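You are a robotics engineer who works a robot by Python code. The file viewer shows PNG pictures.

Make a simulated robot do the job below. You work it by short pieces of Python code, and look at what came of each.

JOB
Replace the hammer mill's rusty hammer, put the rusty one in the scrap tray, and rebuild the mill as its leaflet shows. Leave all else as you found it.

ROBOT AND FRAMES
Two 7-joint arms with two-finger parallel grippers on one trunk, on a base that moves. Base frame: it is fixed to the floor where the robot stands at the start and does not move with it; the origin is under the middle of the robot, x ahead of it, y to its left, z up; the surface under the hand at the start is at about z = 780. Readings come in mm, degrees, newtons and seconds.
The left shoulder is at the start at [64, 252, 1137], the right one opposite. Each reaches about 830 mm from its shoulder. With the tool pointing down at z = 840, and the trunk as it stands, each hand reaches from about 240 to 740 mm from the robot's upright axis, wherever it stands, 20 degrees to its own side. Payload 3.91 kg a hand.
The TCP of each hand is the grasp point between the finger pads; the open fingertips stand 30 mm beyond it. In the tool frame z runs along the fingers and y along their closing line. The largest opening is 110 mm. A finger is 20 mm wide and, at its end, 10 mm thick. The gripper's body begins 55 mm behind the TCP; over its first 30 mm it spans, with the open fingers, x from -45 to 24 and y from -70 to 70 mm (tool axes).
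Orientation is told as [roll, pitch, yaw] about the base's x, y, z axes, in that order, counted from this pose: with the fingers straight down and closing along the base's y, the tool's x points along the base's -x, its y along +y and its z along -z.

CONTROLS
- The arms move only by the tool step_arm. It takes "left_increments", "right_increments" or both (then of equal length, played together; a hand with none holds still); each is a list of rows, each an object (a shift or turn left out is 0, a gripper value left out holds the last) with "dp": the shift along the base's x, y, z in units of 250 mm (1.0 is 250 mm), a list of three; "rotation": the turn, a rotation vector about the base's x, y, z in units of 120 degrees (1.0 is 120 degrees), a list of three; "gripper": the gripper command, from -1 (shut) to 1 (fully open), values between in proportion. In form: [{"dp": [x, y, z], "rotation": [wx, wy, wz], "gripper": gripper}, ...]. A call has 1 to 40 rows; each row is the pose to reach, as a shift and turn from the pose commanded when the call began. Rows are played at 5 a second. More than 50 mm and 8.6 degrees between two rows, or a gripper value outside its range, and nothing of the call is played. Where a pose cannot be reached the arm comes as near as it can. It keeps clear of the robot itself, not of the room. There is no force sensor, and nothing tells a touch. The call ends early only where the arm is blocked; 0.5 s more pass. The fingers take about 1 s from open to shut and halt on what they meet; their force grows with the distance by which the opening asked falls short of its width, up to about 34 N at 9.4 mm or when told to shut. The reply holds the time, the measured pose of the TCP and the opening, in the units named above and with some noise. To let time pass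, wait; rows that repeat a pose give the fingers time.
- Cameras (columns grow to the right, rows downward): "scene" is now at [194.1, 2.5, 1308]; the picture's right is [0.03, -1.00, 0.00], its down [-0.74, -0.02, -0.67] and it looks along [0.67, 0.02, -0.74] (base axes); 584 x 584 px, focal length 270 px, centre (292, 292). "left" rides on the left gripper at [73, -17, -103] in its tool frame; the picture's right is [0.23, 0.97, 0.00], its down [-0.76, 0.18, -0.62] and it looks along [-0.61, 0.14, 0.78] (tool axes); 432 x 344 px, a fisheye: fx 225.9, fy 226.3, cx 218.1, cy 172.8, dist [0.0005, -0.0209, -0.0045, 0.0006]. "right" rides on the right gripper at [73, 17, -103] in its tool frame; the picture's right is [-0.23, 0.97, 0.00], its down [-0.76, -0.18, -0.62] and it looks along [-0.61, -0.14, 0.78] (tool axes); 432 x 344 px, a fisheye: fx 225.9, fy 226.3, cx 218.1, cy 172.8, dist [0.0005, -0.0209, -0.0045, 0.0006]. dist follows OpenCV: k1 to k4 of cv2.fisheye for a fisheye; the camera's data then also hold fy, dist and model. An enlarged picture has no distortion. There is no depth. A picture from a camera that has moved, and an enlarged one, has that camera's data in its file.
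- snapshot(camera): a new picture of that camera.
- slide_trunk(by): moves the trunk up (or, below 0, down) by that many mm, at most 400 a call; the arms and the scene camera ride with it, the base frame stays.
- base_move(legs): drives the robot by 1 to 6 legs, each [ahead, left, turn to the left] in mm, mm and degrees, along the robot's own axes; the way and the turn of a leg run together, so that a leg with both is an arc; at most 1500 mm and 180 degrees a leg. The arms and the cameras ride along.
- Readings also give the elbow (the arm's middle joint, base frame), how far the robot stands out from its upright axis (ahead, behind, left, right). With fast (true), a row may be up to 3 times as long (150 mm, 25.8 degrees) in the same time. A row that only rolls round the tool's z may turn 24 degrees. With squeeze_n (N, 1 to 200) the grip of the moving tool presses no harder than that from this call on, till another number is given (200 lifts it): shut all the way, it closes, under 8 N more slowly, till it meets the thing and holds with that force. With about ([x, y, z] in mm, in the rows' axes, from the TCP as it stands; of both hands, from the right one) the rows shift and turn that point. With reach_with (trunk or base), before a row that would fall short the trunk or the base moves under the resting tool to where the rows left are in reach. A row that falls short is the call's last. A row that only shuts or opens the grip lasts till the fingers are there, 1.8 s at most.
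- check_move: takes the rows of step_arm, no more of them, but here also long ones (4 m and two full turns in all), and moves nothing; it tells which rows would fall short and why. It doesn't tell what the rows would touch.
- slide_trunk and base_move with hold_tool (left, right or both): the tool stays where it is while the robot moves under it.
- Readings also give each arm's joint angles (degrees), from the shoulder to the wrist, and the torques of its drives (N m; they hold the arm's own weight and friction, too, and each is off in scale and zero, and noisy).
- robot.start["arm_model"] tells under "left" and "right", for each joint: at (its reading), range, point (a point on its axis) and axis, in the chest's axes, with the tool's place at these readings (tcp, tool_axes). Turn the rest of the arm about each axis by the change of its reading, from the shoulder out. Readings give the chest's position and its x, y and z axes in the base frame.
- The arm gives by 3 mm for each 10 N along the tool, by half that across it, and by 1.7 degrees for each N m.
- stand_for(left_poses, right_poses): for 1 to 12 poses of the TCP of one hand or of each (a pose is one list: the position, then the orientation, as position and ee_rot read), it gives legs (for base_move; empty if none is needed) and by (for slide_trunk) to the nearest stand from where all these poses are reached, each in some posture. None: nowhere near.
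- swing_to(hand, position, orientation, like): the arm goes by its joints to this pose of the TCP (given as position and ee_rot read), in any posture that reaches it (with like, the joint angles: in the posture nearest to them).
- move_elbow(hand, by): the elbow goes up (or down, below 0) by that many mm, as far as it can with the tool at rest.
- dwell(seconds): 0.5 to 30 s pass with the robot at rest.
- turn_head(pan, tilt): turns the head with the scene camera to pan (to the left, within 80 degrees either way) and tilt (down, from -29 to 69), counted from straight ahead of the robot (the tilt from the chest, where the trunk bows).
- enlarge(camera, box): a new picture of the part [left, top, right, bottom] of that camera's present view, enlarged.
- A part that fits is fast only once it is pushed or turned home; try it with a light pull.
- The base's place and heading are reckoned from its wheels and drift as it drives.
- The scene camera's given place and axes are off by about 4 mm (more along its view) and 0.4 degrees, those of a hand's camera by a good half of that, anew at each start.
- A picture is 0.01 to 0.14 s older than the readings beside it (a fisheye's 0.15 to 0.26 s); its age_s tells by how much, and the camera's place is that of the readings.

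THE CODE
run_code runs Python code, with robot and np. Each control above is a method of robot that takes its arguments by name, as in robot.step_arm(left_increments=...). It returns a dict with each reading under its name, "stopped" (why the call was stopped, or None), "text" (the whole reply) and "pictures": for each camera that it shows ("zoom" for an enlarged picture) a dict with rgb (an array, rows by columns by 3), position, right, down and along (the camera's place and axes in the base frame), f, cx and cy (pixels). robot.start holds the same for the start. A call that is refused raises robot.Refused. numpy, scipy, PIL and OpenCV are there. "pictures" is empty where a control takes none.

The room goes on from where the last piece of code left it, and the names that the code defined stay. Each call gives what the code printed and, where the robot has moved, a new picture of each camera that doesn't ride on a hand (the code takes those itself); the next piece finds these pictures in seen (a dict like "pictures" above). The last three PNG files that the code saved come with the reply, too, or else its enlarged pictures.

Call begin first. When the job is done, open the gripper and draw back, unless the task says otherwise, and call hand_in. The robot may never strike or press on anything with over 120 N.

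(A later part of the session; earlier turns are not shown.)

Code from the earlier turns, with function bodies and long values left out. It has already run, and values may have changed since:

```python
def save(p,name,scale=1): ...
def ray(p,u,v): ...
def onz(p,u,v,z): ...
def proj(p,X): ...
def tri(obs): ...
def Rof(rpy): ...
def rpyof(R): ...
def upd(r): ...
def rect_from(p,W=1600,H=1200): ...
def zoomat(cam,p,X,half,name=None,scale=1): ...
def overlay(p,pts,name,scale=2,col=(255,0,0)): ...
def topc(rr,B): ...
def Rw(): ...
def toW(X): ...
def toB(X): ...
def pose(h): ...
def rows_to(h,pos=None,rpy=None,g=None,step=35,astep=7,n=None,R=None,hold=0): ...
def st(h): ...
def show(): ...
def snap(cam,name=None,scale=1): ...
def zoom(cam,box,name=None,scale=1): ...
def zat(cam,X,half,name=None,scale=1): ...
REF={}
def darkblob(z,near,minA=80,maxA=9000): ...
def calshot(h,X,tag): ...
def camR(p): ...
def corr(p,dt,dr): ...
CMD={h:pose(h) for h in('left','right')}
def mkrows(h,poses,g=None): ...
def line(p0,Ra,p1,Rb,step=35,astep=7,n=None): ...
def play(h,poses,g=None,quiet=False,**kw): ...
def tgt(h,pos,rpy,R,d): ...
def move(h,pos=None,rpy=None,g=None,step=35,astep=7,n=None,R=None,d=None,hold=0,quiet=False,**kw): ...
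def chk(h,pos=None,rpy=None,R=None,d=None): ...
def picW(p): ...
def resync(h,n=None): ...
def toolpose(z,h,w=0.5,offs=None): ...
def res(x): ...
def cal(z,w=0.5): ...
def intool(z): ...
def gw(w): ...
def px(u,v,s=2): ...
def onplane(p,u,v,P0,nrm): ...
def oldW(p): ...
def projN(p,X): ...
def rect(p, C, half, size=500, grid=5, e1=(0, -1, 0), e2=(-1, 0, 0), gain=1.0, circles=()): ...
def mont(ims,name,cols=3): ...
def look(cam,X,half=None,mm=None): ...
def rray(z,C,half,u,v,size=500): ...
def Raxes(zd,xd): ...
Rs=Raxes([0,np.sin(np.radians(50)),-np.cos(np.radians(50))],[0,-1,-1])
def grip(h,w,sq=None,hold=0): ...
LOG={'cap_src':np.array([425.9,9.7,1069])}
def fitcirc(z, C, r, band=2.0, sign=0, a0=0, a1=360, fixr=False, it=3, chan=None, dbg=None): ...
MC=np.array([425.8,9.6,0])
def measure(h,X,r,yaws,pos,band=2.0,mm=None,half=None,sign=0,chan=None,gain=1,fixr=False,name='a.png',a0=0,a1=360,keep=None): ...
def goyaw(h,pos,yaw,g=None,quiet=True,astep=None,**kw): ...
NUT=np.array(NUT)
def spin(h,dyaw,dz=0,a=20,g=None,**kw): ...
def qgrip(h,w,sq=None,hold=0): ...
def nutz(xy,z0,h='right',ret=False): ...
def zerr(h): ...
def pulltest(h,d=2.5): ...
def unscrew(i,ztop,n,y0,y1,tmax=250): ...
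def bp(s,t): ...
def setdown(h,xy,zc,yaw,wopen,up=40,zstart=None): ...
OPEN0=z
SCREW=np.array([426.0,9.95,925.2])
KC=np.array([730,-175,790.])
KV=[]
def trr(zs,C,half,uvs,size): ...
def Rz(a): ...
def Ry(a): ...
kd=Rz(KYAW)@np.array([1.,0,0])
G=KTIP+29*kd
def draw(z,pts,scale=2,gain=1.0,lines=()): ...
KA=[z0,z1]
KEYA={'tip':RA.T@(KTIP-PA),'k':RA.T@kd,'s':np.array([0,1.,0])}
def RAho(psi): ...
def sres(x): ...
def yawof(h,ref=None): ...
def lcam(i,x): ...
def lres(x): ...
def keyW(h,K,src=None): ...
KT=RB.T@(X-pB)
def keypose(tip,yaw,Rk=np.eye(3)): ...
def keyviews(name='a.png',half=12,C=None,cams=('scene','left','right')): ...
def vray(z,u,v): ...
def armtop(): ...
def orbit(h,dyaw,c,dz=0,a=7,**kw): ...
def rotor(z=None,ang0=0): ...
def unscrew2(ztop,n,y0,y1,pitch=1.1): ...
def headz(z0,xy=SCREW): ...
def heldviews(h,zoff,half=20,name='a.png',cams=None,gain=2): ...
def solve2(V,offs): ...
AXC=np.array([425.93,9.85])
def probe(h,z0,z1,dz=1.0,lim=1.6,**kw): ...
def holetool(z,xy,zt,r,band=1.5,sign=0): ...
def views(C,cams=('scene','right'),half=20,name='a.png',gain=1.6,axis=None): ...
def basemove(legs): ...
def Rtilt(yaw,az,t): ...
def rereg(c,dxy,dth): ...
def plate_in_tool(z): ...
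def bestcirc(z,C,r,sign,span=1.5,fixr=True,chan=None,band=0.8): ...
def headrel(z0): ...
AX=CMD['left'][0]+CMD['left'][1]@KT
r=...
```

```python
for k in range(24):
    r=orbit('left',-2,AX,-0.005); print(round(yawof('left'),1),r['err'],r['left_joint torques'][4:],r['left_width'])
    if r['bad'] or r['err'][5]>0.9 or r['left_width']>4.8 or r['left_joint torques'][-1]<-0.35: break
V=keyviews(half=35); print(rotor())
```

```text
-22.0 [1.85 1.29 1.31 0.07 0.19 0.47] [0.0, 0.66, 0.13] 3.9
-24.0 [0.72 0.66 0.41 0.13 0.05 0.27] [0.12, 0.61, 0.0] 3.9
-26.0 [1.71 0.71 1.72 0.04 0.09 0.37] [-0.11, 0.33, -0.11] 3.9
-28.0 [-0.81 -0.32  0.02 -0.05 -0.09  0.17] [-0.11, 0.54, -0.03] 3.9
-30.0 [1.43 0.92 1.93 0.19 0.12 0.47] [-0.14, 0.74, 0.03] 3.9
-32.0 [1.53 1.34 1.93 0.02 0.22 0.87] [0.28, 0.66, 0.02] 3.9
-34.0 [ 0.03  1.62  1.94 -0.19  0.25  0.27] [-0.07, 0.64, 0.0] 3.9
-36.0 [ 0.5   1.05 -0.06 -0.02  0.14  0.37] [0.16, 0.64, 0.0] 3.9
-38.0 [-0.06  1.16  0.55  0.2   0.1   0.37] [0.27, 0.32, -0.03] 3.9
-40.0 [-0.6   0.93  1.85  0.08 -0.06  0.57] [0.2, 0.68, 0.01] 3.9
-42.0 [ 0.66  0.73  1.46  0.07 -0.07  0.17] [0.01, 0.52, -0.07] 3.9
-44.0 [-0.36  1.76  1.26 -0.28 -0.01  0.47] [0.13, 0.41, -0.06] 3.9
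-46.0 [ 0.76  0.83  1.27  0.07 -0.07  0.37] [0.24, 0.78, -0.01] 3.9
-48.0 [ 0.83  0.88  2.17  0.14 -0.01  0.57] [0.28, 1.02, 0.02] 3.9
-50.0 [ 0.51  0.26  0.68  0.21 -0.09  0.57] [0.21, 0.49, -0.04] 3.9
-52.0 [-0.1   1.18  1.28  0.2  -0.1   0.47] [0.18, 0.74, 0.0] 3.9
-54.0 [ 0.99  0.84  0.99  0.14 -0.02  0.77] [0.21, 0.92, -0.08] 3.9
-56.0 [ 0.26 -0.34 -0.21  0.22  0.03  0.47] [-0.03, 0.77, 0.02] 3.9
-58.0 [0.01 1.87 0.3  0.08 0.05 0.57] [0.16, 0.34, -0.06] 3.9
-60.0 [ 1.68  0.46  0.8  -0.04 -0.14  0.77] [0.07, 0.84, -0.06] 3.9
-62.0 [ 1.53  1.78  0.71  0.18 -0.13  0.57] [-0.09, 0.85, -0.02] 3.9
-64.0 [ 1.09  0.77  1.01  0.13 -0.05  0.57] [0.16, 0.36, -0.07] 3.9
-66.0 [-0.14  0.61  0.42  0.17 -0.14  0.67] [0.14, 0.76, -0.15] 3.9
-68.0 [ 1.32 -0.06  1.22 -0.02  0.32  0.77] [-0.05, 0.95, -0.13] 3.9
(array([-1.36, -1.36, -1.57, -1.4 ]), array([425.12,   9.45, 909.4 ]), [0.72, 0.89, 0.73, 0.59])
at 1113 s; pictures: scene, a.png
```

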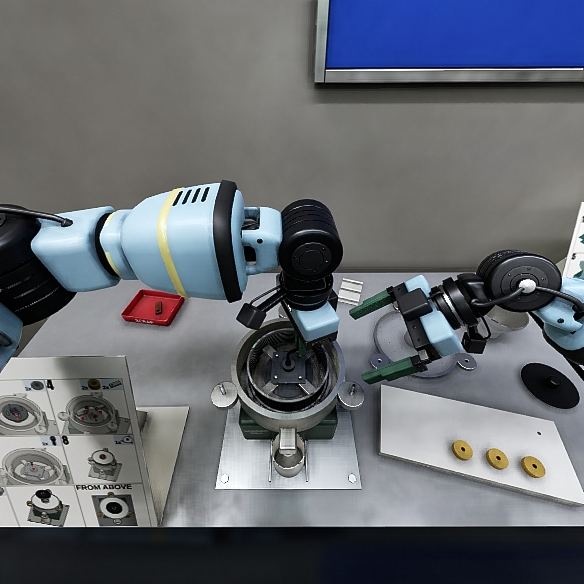

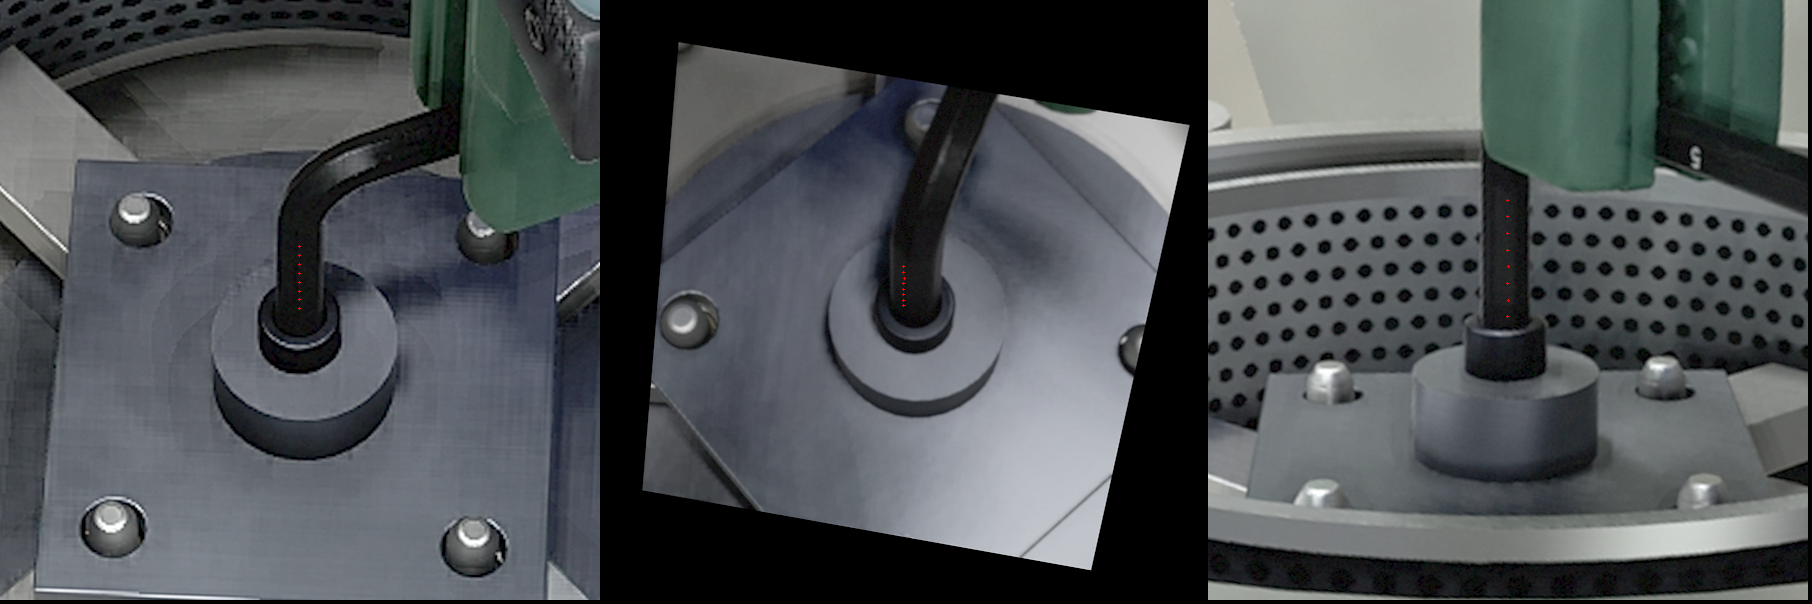

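```python
r=orbit('left',3.5,AX,0.5); print(r['err'],r['left_joint torques'][4:])
for dz in(2,3,5): move('left',d=[0,0,dz])
move('left',d=[0,0,95]); goyaw('left',[420,130,1130],0); upd(robot.dwell(seconds=3))
z=look('scene',SCREW); zr=look('right',SCREW); zz=look('scene',np.array([*AXC,910.]),mm=75)
mont([rect(z,SCREW,6,size=584,gain=2.5,grid=0),rect(zr,SCREW-[0,0,8],20,size=584,gain=2,grid=0,e1=(1,0,0),e2=(0,0,-1)),OPEN0['rgb'],zz['rgb']],'a.png',2); print(rotor(ang0=-1.4))
```

```text
[ 0.15  1.23  0.42  0.37  0.39 -0.33] [-0.12, 0.63, 0.2]
left cmd [437.22 -16.1  980.58] [  0.    0.  -64.5] err [ 0.1  1.3 -1.6] [ 0.4  0.3 -0.2] w 3.9
left cmd [437.22 -16.1  983.58] [  0.    0.  -64.5] err [ 0.1  0.5 -0.5] [ 0.   0.1 -0.2] w 3.9
left cmd [437.22 -16.1  988.58] [  0.    0.  -64.5] err [0.5 0.3 0.1] [ 0.   0.1 -0.2] w 3.9
left cmd [ 437.22  -16.1  1083.58] [  0.    0.  -64.5] err [-0.5 -0.6 -0.2] [ 0.1  0.2 -0.2] w 3.9
(array([-1.37, -1.34, -1.44, -1.47]), array([425.08,   9.46, 909.4 ]), [0.68, 0.89, 0.77, 0.71])
at 1122 s; pictures: scene, a.png
```

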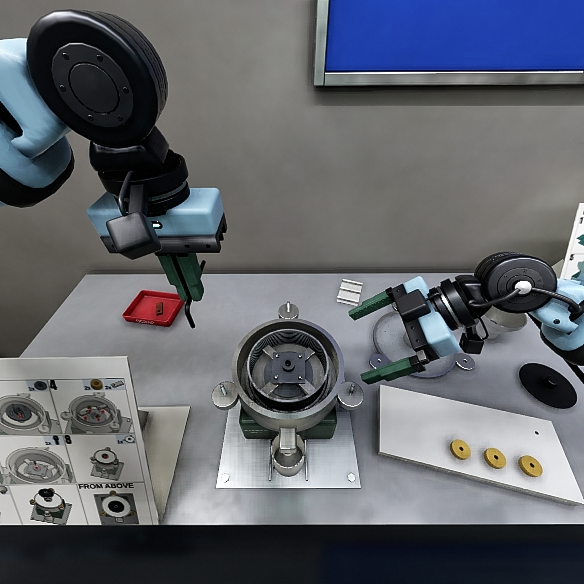

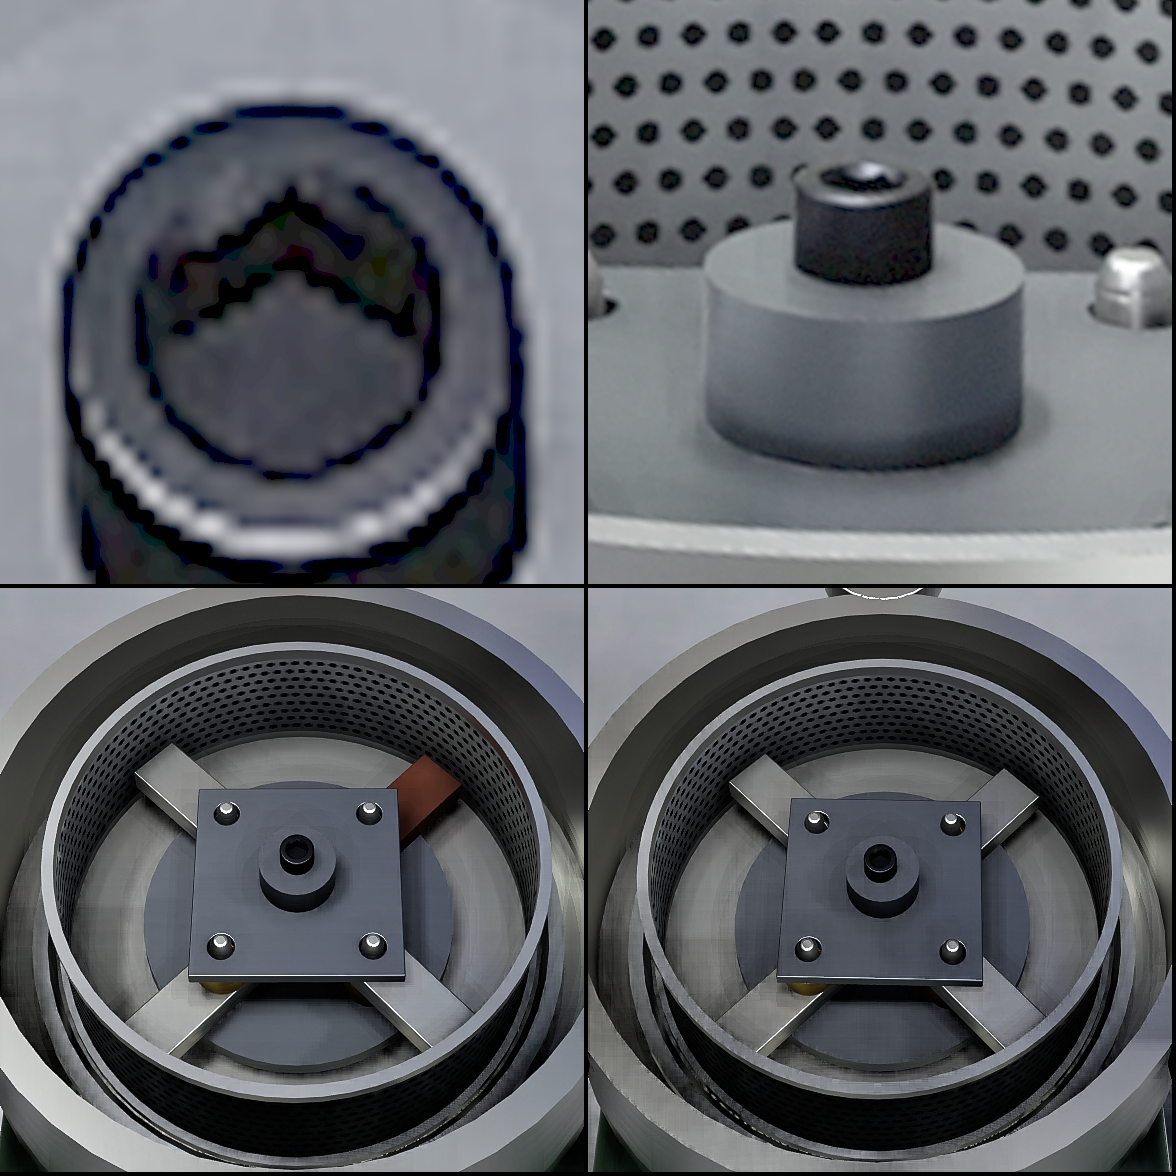

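```python
move('right',[426,-180,1010],R=Rs,g=gw(30)); move('right',[450,-230,1050],[0,0,-270]); goyaw('right',None,-180)
PL,PR,RR=LOG['ho']; move('right',PR-90*RR[:,2],R=RR)
move('left',[440,-60,1130],[0,0,0]); move('left',PL+[0,0,30]); move('left',PL,step=15)
move('right',PR-30*RR[:,2],step=20); upd(robot.dwell(seconds=0.5))
t_,k_,s_=keyW('right',KEYA,(PR,RR)); pts=[t_+a*k_ for a in range(0,91,10)]
zs=look('scene',t_+40*k_,mm=60); zr=look('right',t_+35*k_,mm=45)
mont([draw(zs,pts,scale=1.5,gain=1.5),draw(zr,pts,gain=1.5)],'b.png',2); show()
```

```text
right cmd [ 426. -180. 1010.] [  0. -50.  90.] err [ 1.4 -0.4  1.9] [ 0.1 -0.3  0.2] w 97.4
right cmd [ 450. -230. 1050.] [ 0. -0. 90.] err [ 0.7 -2.   0.5] [ 0.  -0.1  0.1] w 53.4
right cmd [ 513.29 -236.93 1050.  ] [ -90.   -0. -165.] err [ 0.1 -2.   1.6] [ 0.1 -0.4  0.1] w 30.7
left cmd [ 440.  -60. 1130.] [0. 0. 0.] err [1.  0.4 0.1] [-0.2 -0.2 -0.1] w 3.9
left cmd [ 449.79 -126.82 1105.  ] [0. 0. 0.] err [-0.9  1.7  1.6] [-0.2 -0.2 -0.1] w 3.9
left cmd [ 449.79 -126.82 1075.  ] [0. 0. 0.] err [-0.1  0.7  0.1] [-0.2 -0.1 -0.1] w 3.9
right cmd [ 497.76 -178.98 1050.  ] [ -90.   -0. -165.] err [-0.  -2.   0.7] [ 0.1 -0.1  0.2] w 30.7
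t 1135.0 chest [  38.16    1.3  1175.1 ]
  left [ 449.6 -126.2 1074.8] [-0.2 -0.2 -0.1] w 3.9 q [127.5, -9.2, -89.7, 70.9, 103.4, -92.5, 80.3] elb [ 372.73  169.37 1240.5 ]
  right [ 497.9 -180.7 1050.8] [ -90.2    0.1 -164.8] w 30.7 q [77.5, 47.4, -53.5, 83.3, -25.4, 78.1, 4.8] elb [ 259.06 -478.44 1037.3 ]
at 1135 s; pictures: scene, b.png
```

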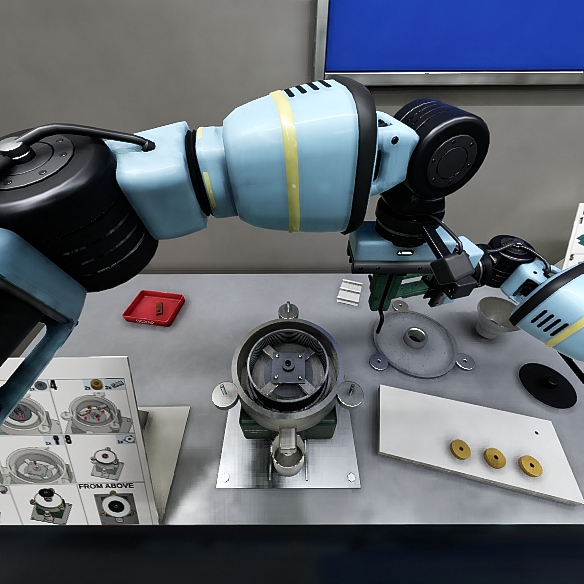

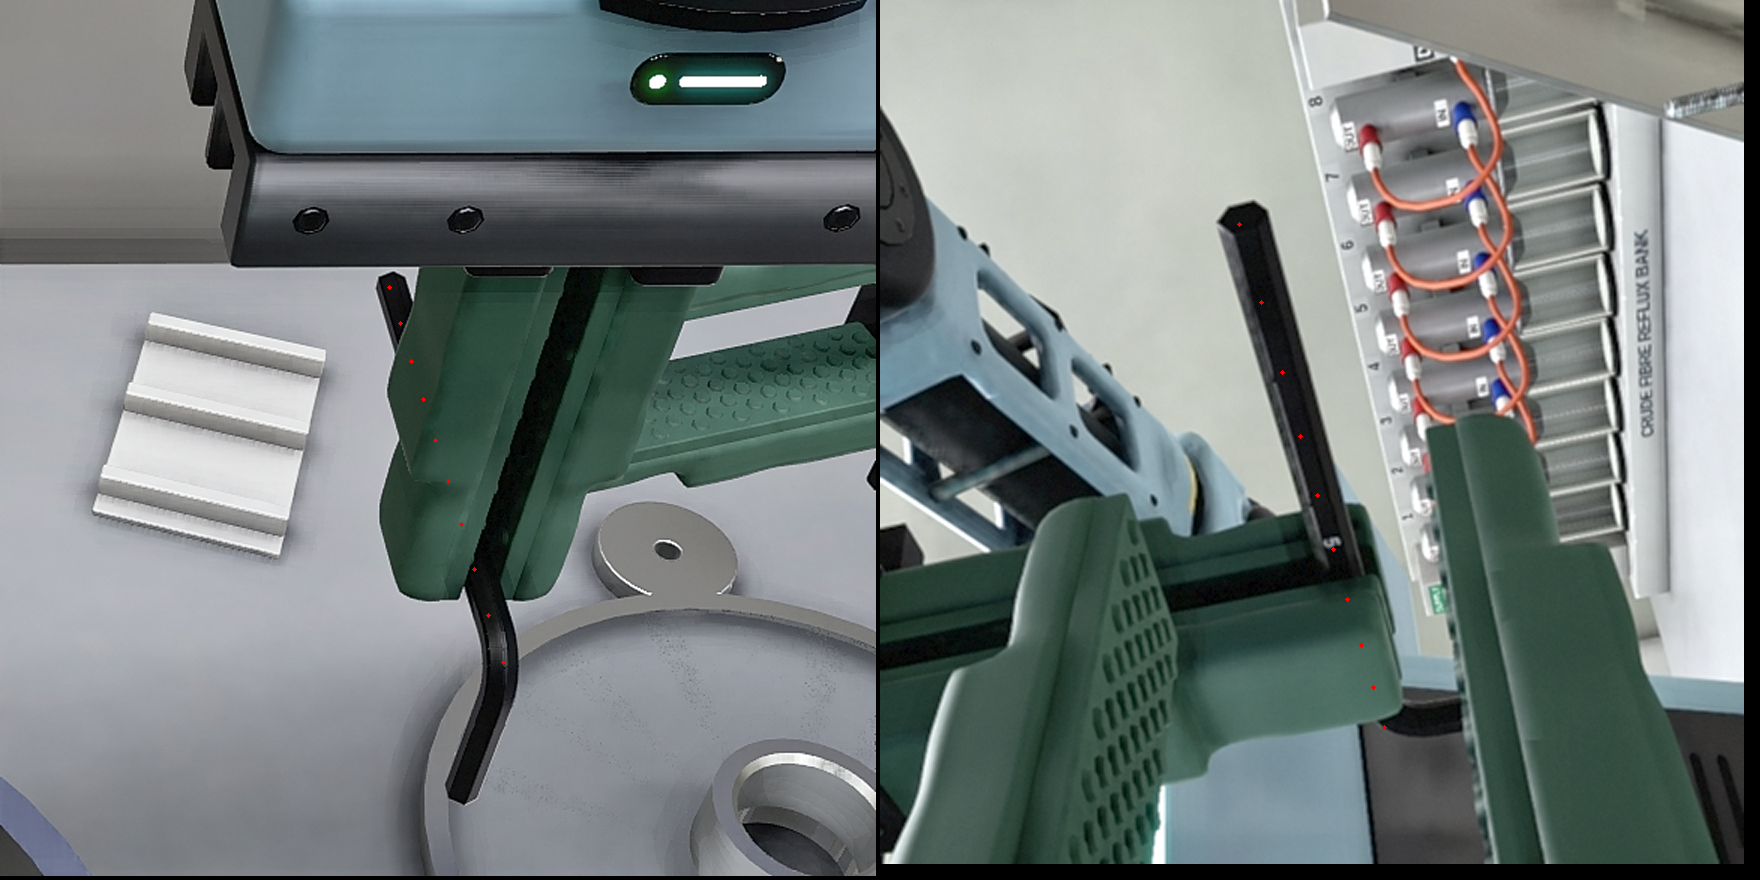

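```python
resync('right',7); move('right',PR,step=10); grip('right',0,20,hold=2); grip('left',24,hold=1); move('left',d=[0,0,50],step=15); move('left',[420,60,1140]); goyaw('left',[330,330,1150],10,g=1)
z=look('right',t_+49*k_,mm=55); tp=[KEYA['tip']+a*KEYA['k'] for a in range(0,91,10)]+[KEYA['tip']+91.5*KEYA['k']+a*KEYA['s'] for a in(20,32)]
mont([draw(intool(KA[1]),tp,gain=1.5),draw(intool(z),tp,gain=1.5)],'a.png')
```

```text
resync right [ 0.58 -1.42  0.8   0.03 -0.2   0.13] 7
right cmd [ 490. -150. 1050.] [ -90.     0.2 -164.9] err [ 0.6  0.2 -0.4] [0.2 0.3 0. ] w 30.7
right width 4.7 err [ 0.64 -0.11 -0.4   0.16  0.25  0.04]
left width 23.6 err [-0.1   0.68 -0.3  -0.2  -0.1  -0.13]
left cmd [ 449.79 -126.82 1125.  ] [0. 0. 0.] err [-0.5  1.1 -0.5] [-0.2 -0.1 -0.1] w 23.6
left cmd [ 420.   60. 1140.] [0. 0. 0.] err [-1.5 -0.6 -0.1] [-0.3 -0.2 -0.1] w 23.6
at 1144 s; pictures: scene, a.png
```

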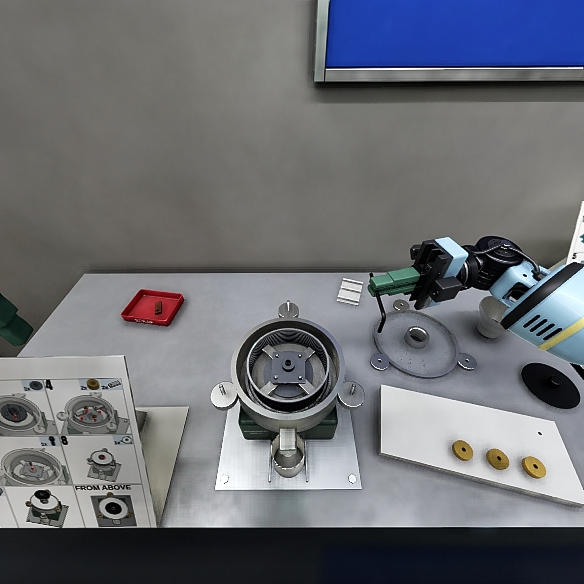

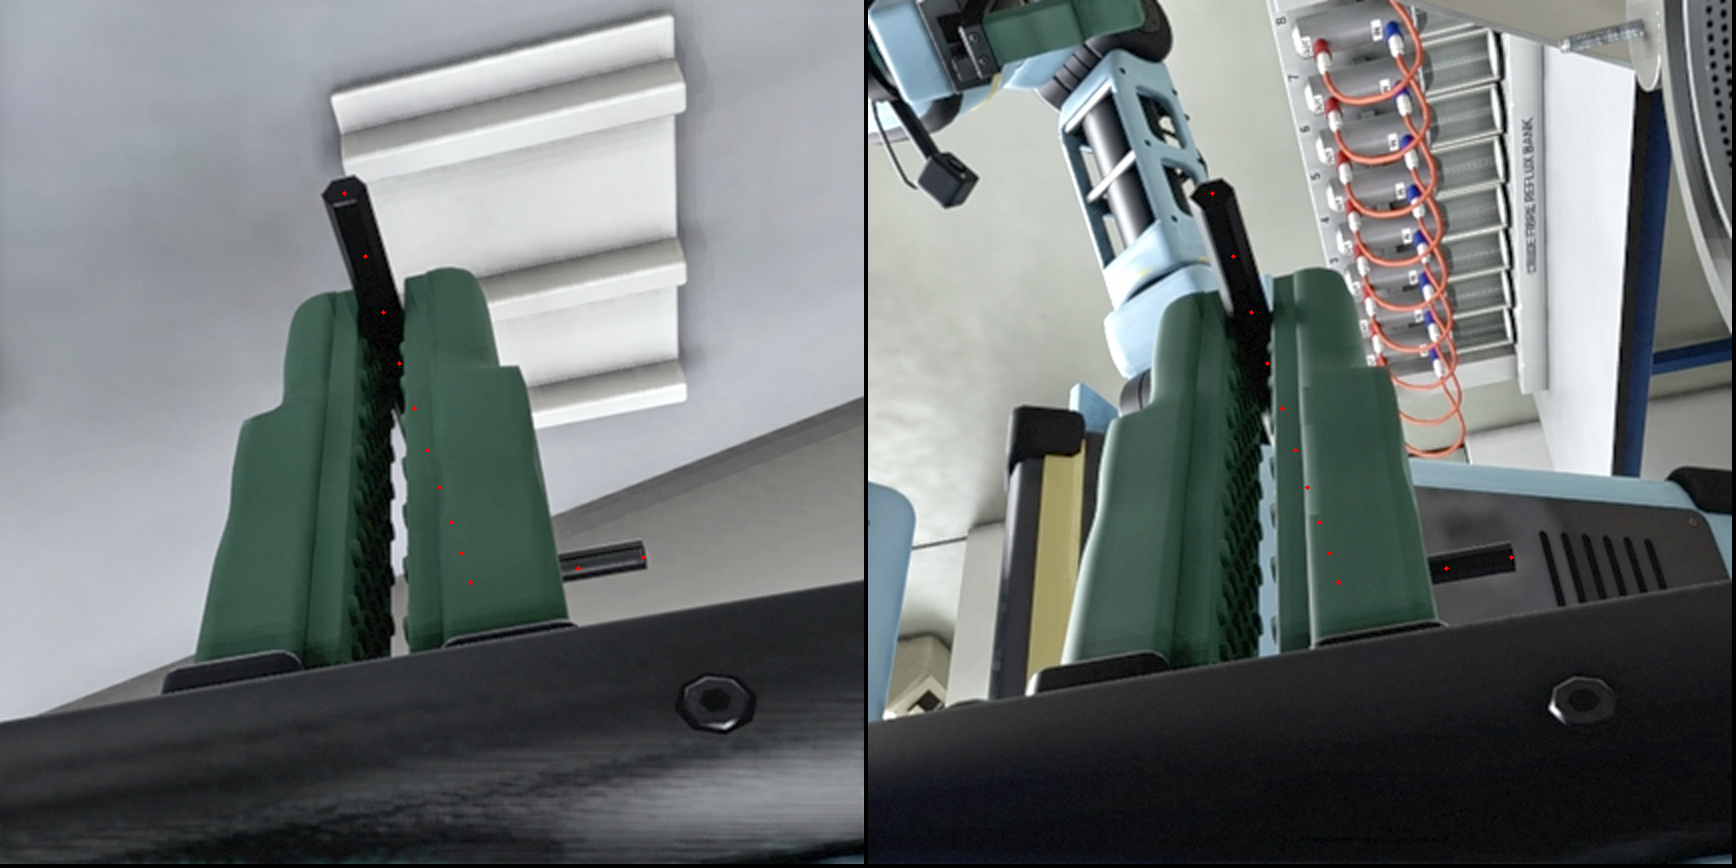

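```python
move('right',[500,-200,1060],[0,0,-175]); goyaw('right',None,-18.7); PA,RA=LOG['key_src']; move('right',[560,-200,1040],R=RA); show()
chk('right',PA,R=RA)
```

```text
right cmd [ 500. -200. 1060.] [  -0.    0. -175.] err [-1.2 -0.2  1.1] [ 0.1  0.1 -0.3] w 4.7
right cmd [ 560. -200. 1040.] [  0.  -15.  -18.7] err [0.5 1.2 0.7] [-0.2  0.2 -0.4] w 4.7
t 1150.0 chest [  37.21    1.31 1171.8 ]
  left [ 329.8  329.8 1149.8] [-0.1 -0.1 10.1] w 109.7 q [136.6, 73.1, -78.6, 128.4, 117.0, -110.7, 71.2] elb [ 167.39  564.36 1215.3 ]
  right [ 560.5 -198.8 1040.7] [ -0.2 -14.9 -19. ] w 4.7 q [116.3, 37.9, -82.9, 97.6, -101.8, 95.1, -102.7] elb [ 336.12 -430.26 1178.  ]
every row is in reach
at 1150 s; pictures: scene
```

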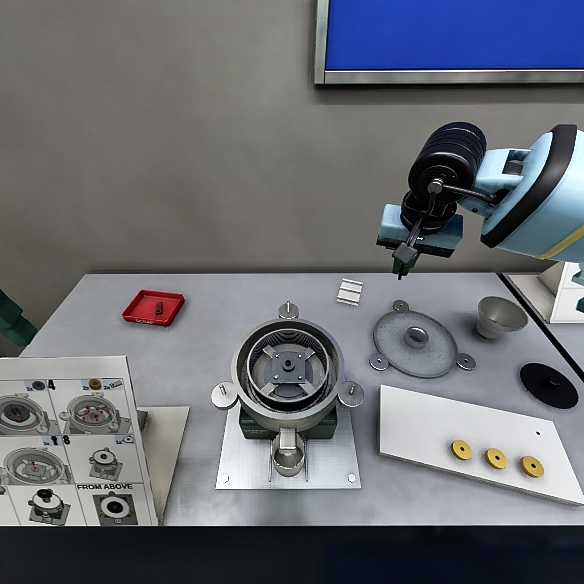

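```python
move('right',PA+[-20,0,60],R=RA); move('right',PA+[0,0,15],step=15); move('right',PA+[0,0,3],step=5); upd(robot.dwell(seconds=0.5))
z=look('right',G+20*kd+[0,0,3],mm=55); mont([draw(KA[0],[],gain=1.5),draw(z,[],gain=1.5)],'a.png'); show()
```

```text
right cmd [ 684.89 -171.81  878.28] [  0.  -15.  -18.7] err [-0.4  1.5  0.2] [-0.2  0.2 -0.4] w 4.7
right cmd [ 704.89 -171.81  833.28] [  0.  -15.  -18.7] err [-0.5  2.2 -0.9] [-0.2  0.2 -0.4] w 4.7
right cmd [ 704.89 -171.81  821.28] [  0.  -15.  -18.7] err [-0.5  0.9 -0.7] [-0.1  0.3 -0.4] w 4.7
t 1155.4 chest [  37.34    1.24 1171.8 ]
  left [ 329.9  329.8 1149.7] [-0.1 -0.1 10.1] w 109.7 q [136.6, 73.1, -78.6, 128.4, 117.0, -110.7, 71.2] elb [ 167.39  564.36 1215.3 ]
  right [ 704.3 -171.   820.7] [ -0.2 -14.8 -19. ] w 4.7 q [98.8, 7.3, -88.3, 33.2, -109.8, 67.2, -130.8] elb [ 377.55 -261.28 1075.6 ]
at 1155 s; pictures: scene, a.png
```

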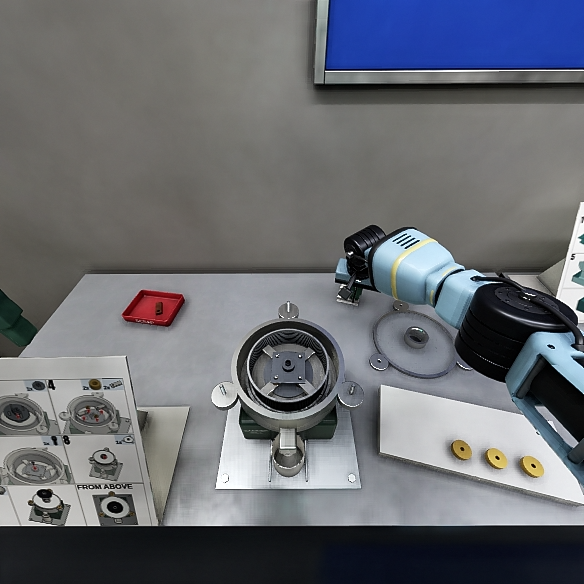

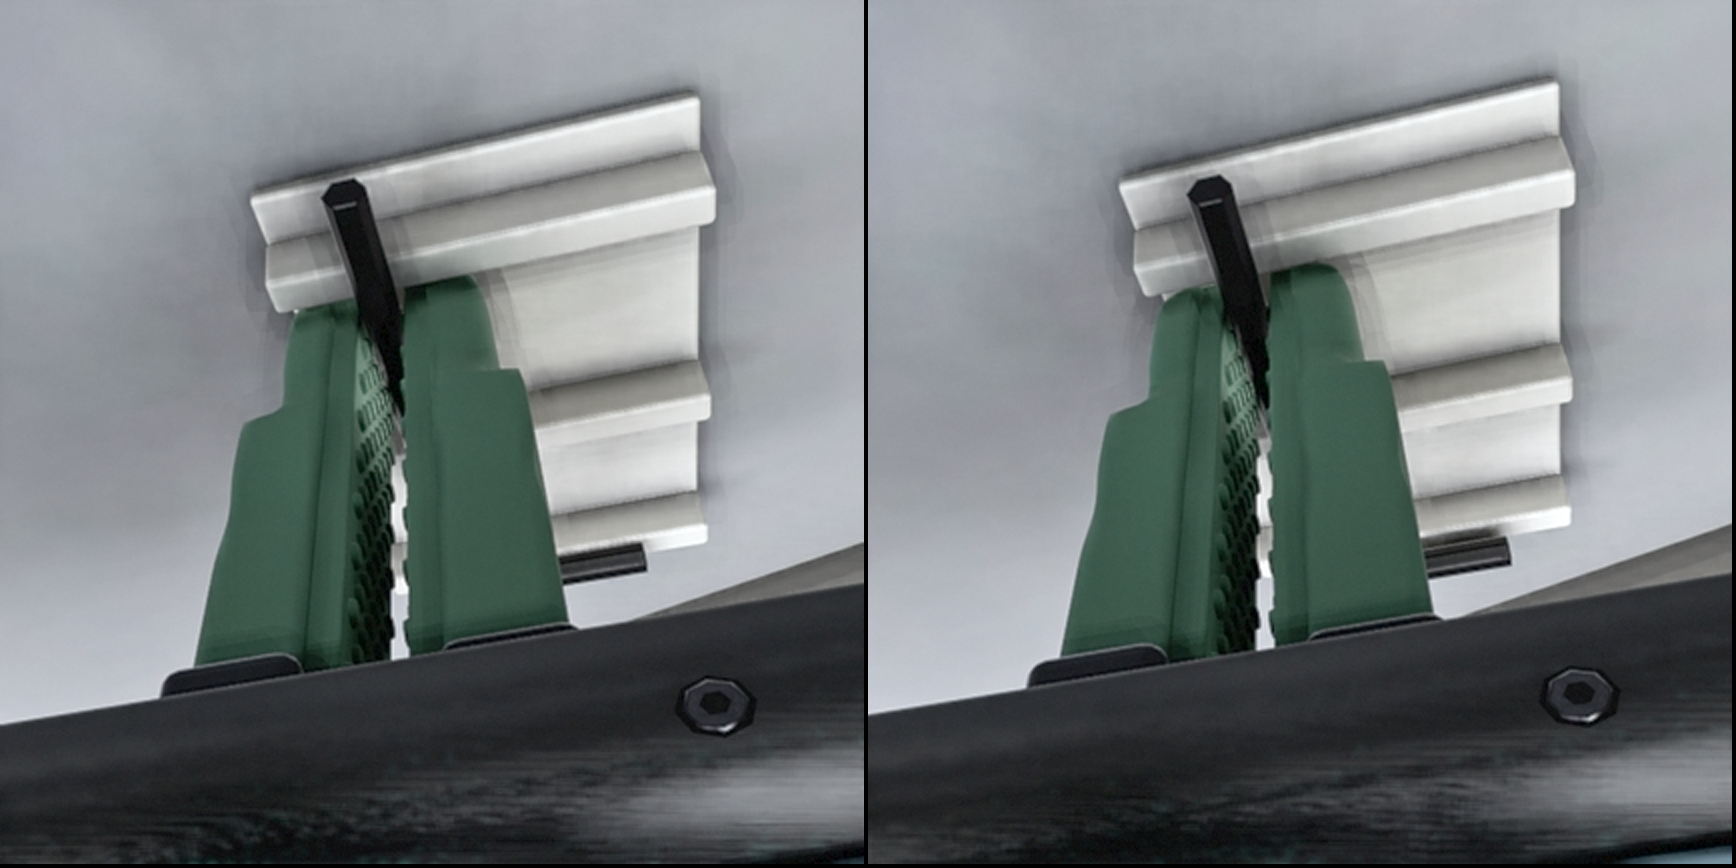

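```python
move('right',PA+[0,-0.5,0],step=2); grip('right',22,hold=2); move('right',d=[-3,0,20],step=7); move('right',[690,-172,870],g=gw(80),hold=2); upd(robot.dwell(seconds=0.5))
z=look('right',KC,mm=62); mont([rect(KV[0],KC+[0,0,5],60,size=600,grid=10,gain=1.5),rect(z,KC+[0,0,5],60,size=600,grid=10,gain=1.5)],'a.png')
move('right',[600,-250,930],[0,0,-18.7]); goyaw('right',[565,-300,900],-90); resync('right',6)
LZ2=[]; LC_=measure('right',[565,-300,809.6],25.75,[-90,-210,20],[565,-300,875],band=2,name='b.png',keep=LZ2)
```

```text
right cmd [ 704.89 -172.31  818.28] [  0.  -15.  -18.7] err [-1.1  0.1 -0.1] [-0.2  0.2 -0.4] w 4.7
right width 21.7 err [-1.15 -0.01 -0.18 -0.15  0.16 -0.38]
right cmd [ 701.89 -172.31  838.28] [  0.  -15.  -18.7] err [-0.6  1.3 -1.4] [-0.2  0.2 -0.4] w 21.7
right cmd [ 690. -172.  870.] [  0.  -15.  -18.7] err [-1.1  0.3  0.2] [ 0.  -0.2 -0.3] w 79.4
right cmd [ 600. -250.  930.] [  0.   -0.  -18.7] err [-0.6  0.2 -1.2] [-0.  -0.1 -0. ] w 79.4
resync right [-0.72  0.66 -0.66 -0.09  0.03 -0.25] 6
   -90 [ 564.6  -300.56  809.6 ] 25.98 0.82
   -210 [ 564.22 -299.18  809.6 ] 25.93 0.85
   20 [ 565.65 -299.36  809.6 ] 25.89 0.81
tri [ 564.81 -299.64  811.47] [0.08, 0.12, 0.18]
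at 1170 s; pictures: scene, a.png, b.png
```

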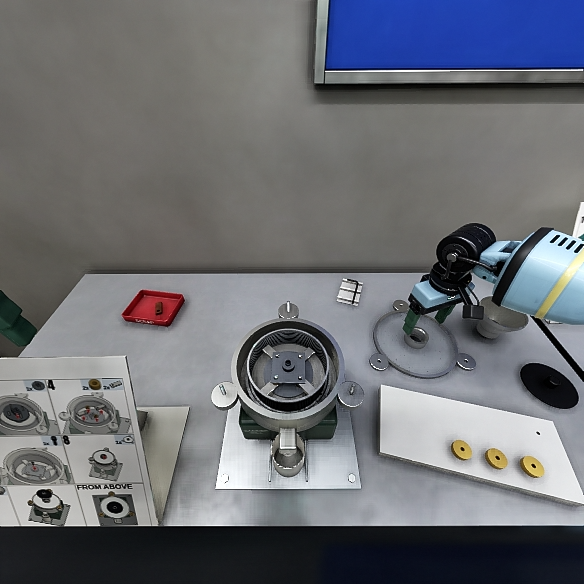

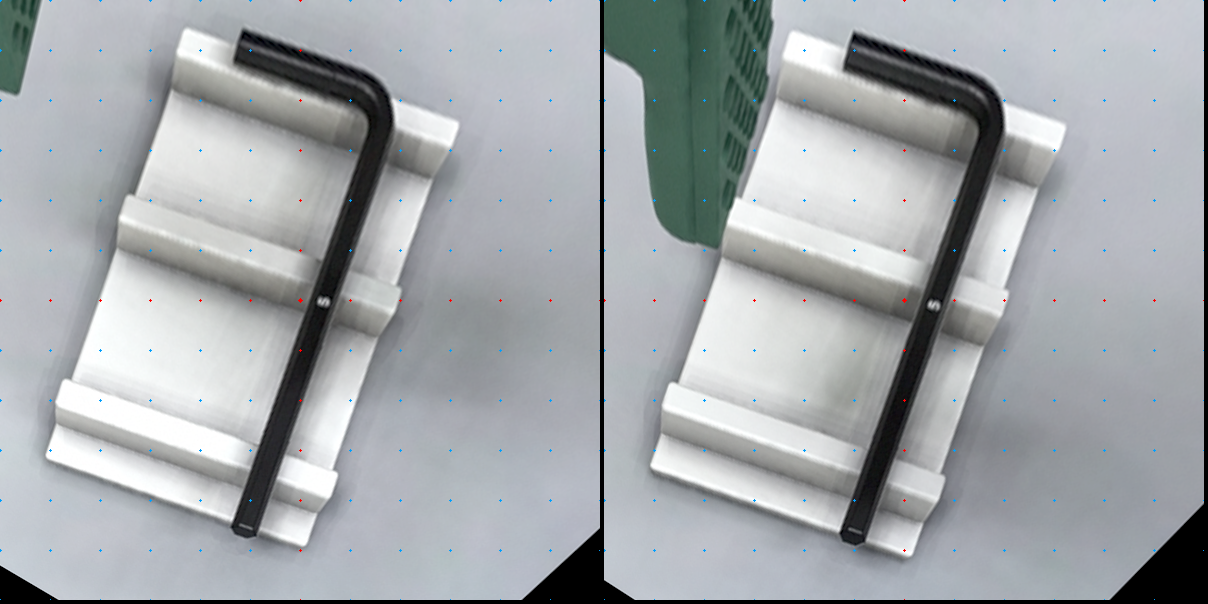

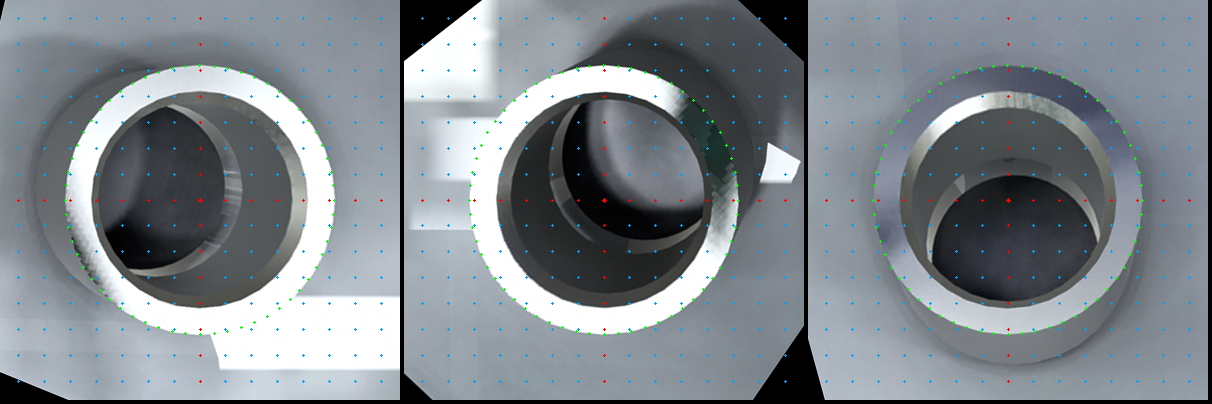

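```python
goyaw('right',[564.8,-299.65,860],-90,g=gw(70)); move('right',[564.8,-299.65,821.2],step=10); grip('right',0,200,hold=2)
move('right',d=[0,0,10],step=5); move('right',[564.8,-299.65,1030]); move('right',[*MC[:2],1030]); move('right',[*MC[:2],1005],step=10); upd(robot.dwell(seconds=1))
def lidcheck(name='a.png'):
    zt=CMD['right'][0][2]-33.2; ims=[]; out=[]
    for i,cam in((0,'scene'),(2,'scene'),(2,'right')):
        X=np.array([*NUT[i][:2],zt]); z=look(cam,X-[0,0,15],mm=30)
        C,rr,q=bestcirc(z,X,4.3,0,fixr=False,band=1.0); C2,r2,q2=bestcirc(z,X,21.2,0,fixr=False,band=1.2); print(i,cam,(C-X)[:2],round(rr,2),round(q,2),(C2-X)[:2],round(r2,2),round(q2,2))
        ims.append(draw(z,[[*NUT[i][:2],zz] for zz in(928,935,945,957,zt)],scale=600/z['rgb'].shape[0])); out.append(z)
    mont(ims,name); return out
LV=lidcheck()
```

```text
right cmd [ 564.8  -299.65  821.2 ] [  0.   0. -90.] err [ 0.4 -0.7 -0.5] [ 0.  -0.   0.1] w 70.4
right width 51.5 err [ 0.28 -0.9  -0.5   0.   -0.    0.07]
right cmd [ 564.8  -299.65  831.2 ] [  0.   0. -90.] err [ 0.7 -1.3  1.3] [-0.1  0.1  0.1] w 51.5
right cmd [ 564.8  -299.65 1030.  ] [  0.   0. -90.] err [ 0.6 -0.8  0.7] [-0.1  0.1  0.1] w 51.5
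right cmd [ 425.8    9.6 1030. ] [  0.   0. -90.] err [-0.2  1.5 -0.2] [-0.1 -0.   0.1] w 51.5
right cmd [ 425.8    9.6 1005. ] [  0.   0. -90.] err [ 1.2 -0.7 -0.2] [ 0.  -0.   0.1] w 51.5
0 scene [0.32 0.6 ] 4.34 0.92 [0.34 0.6 ] 20.62 0.62
2 scene [0.23 0.97] 4.35 0.95 [0.35 0.87] 20.67 0.82
2 right [ 1.13 -0.46] 4.34 0.88 [ 1.16 -0.44] 20.34 0.82
at 1182 s; pictures: scene, a.png
```

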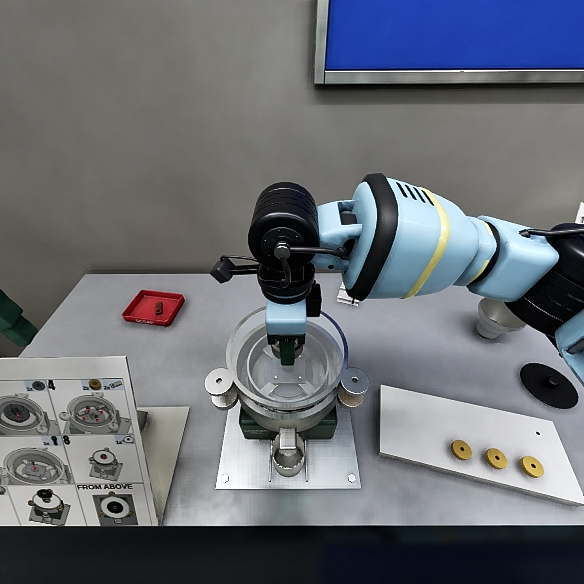

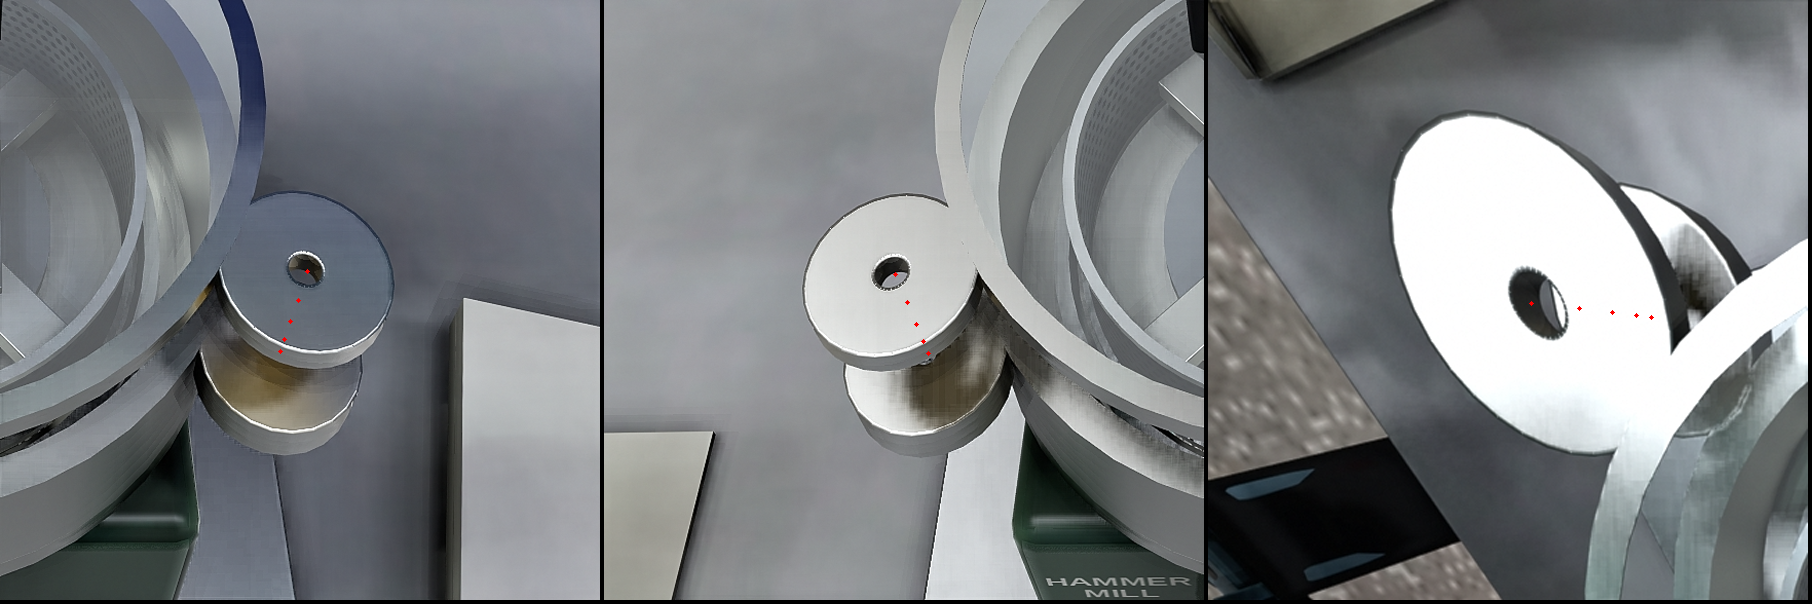

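```python
move('right',d=[-0.5,-0.3,-4]); o=probe('right',999.5,990,dz=1.5); print(o[:,:2].T)
if o[-1,1]<1.6:
    o=probe('right',988,976,dz=3); print(o[:,:2].T)
if o[-1,1]<1.6:
    o=probe('right',974,964); print(o[:,:2].T)
z=look('scene',np.array([410,10,940.]),mm=150); save(z,'a.png',2)
```

```text
right cmd [ 425.3    9.3 1001. ] [  0.   0. -90.] err [-0.5 -0.7 -0.1] [-0.1 -0.   0.1] w 51.5
[[999.5  998.   996.5  995.   993.5  992.   990.5 ]
 [  0.78  -0.77  -0.47   0.03  -0.42  -0.32  -0.49]]
[[988.   985.   982.   979.   976.  ]
 [  0.36   0.33  -0.42  -0.22  -0.46]]
[[974.   973.   972.   971.   970.   969.   968.   967.  ]
 [  0.18  -0.32   0.28  -0.02   1.03   0.63   1.51   2.43]]
at 1193 s; pictures: scene, a.png
```

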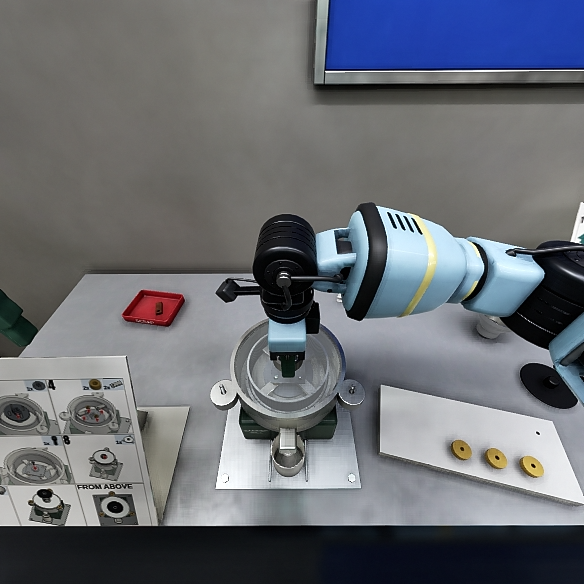

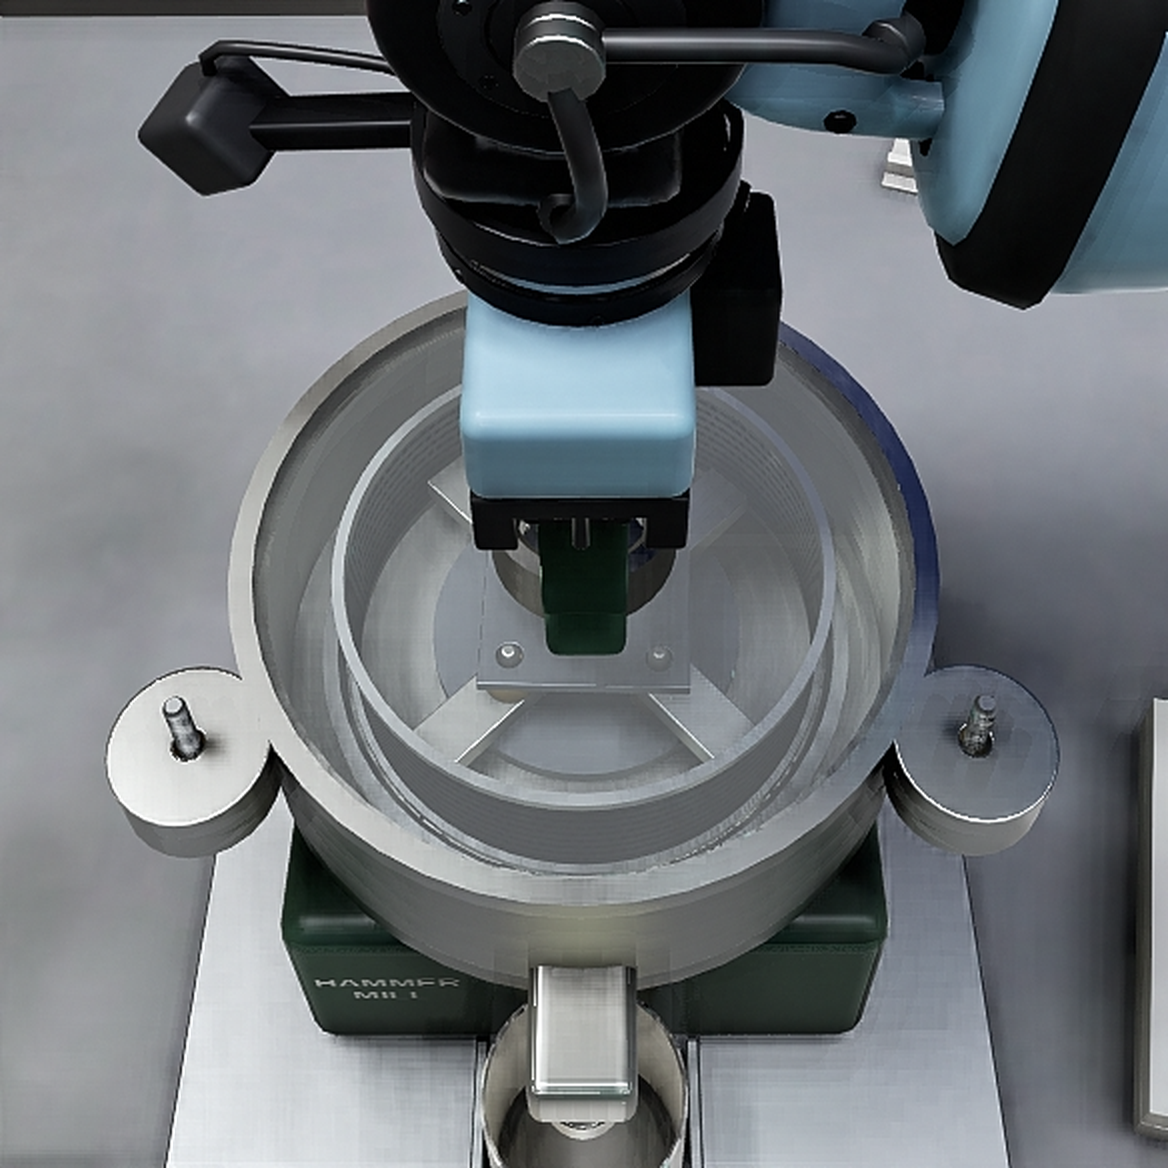

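```python
print(CMD['right'])
move('right',[425.3,9.3,969])
qgrip('right',70,hold=1)
move('right',[425.3,9.3,1030])
show()
```

```text
(array([425.3,   9.3, 967. ]), array([[-0.,  1.,  0.],
       [ 1.,  0., -0.],
       [ 0., -0., -1.]]))
right cmd [425.3   9.3 969. ] [  0.   0. -90.] err [-0.6 -0.  -0.2] [ 0.1 -0.1  0.2] w 51.5
right cmd [ 425.3    9.3 1030. ] [  0.   0. -90.] err [-0.7  0.9  0.5] [ 0.1 -0.1  0.2] w 69.5
t 1194.9 chest [  36.65    2.7  1174.2 ]
  left [ 329.4  330.2 1149.1] [-0.1 -0.1 10.1] w 109.7 q [136.5, 73.1, -78.7, 128.4, 116.9, -110.7, 71.2] elb [ 170.03  562.06 1216.3 ]
  right [ 424.6   10.2 1030.5] [  0.1   0.1 -89.8] w 69.5 q [113.0, 12.3, -79.4, 100.9, -89.0, 100.3, -1.7] elb [ 388.46 -296.01 1163.9 ]
at 1195 s; pictures: scene
```

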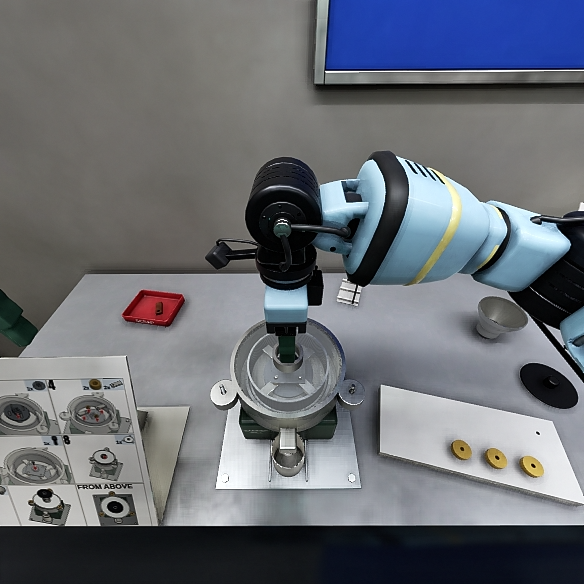

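```python
print(list(REF.keys()), list(LOG.keys()))
z1=cal(zoom('scene',[40,425,140,525])); save(z1,'a.png',1)
z2=look('scene',np.array([425.8,9.6,930]),mm=130); save(z2,'b.png',1)
z3=cal(zoom('scene',[0,365,150,515])); save(z3,'c.png',1)
```

```text
['mill', 'nuts', 'board'] ['cap_src', 'cap_dst', 'hop_src', 'hop_dst', 'nut0', 'nut1', 'nut2', 'lid_src', 'lid_dst', 'key_src', 'ho', 'screw_grip', 'screw_dst', 'plate_src', 'plate_dst', 'sp_src', 'sp_dst', 'h_src', 'rusty_dst']
at 1195 s; pictures: a.png, b.png, c.png
```

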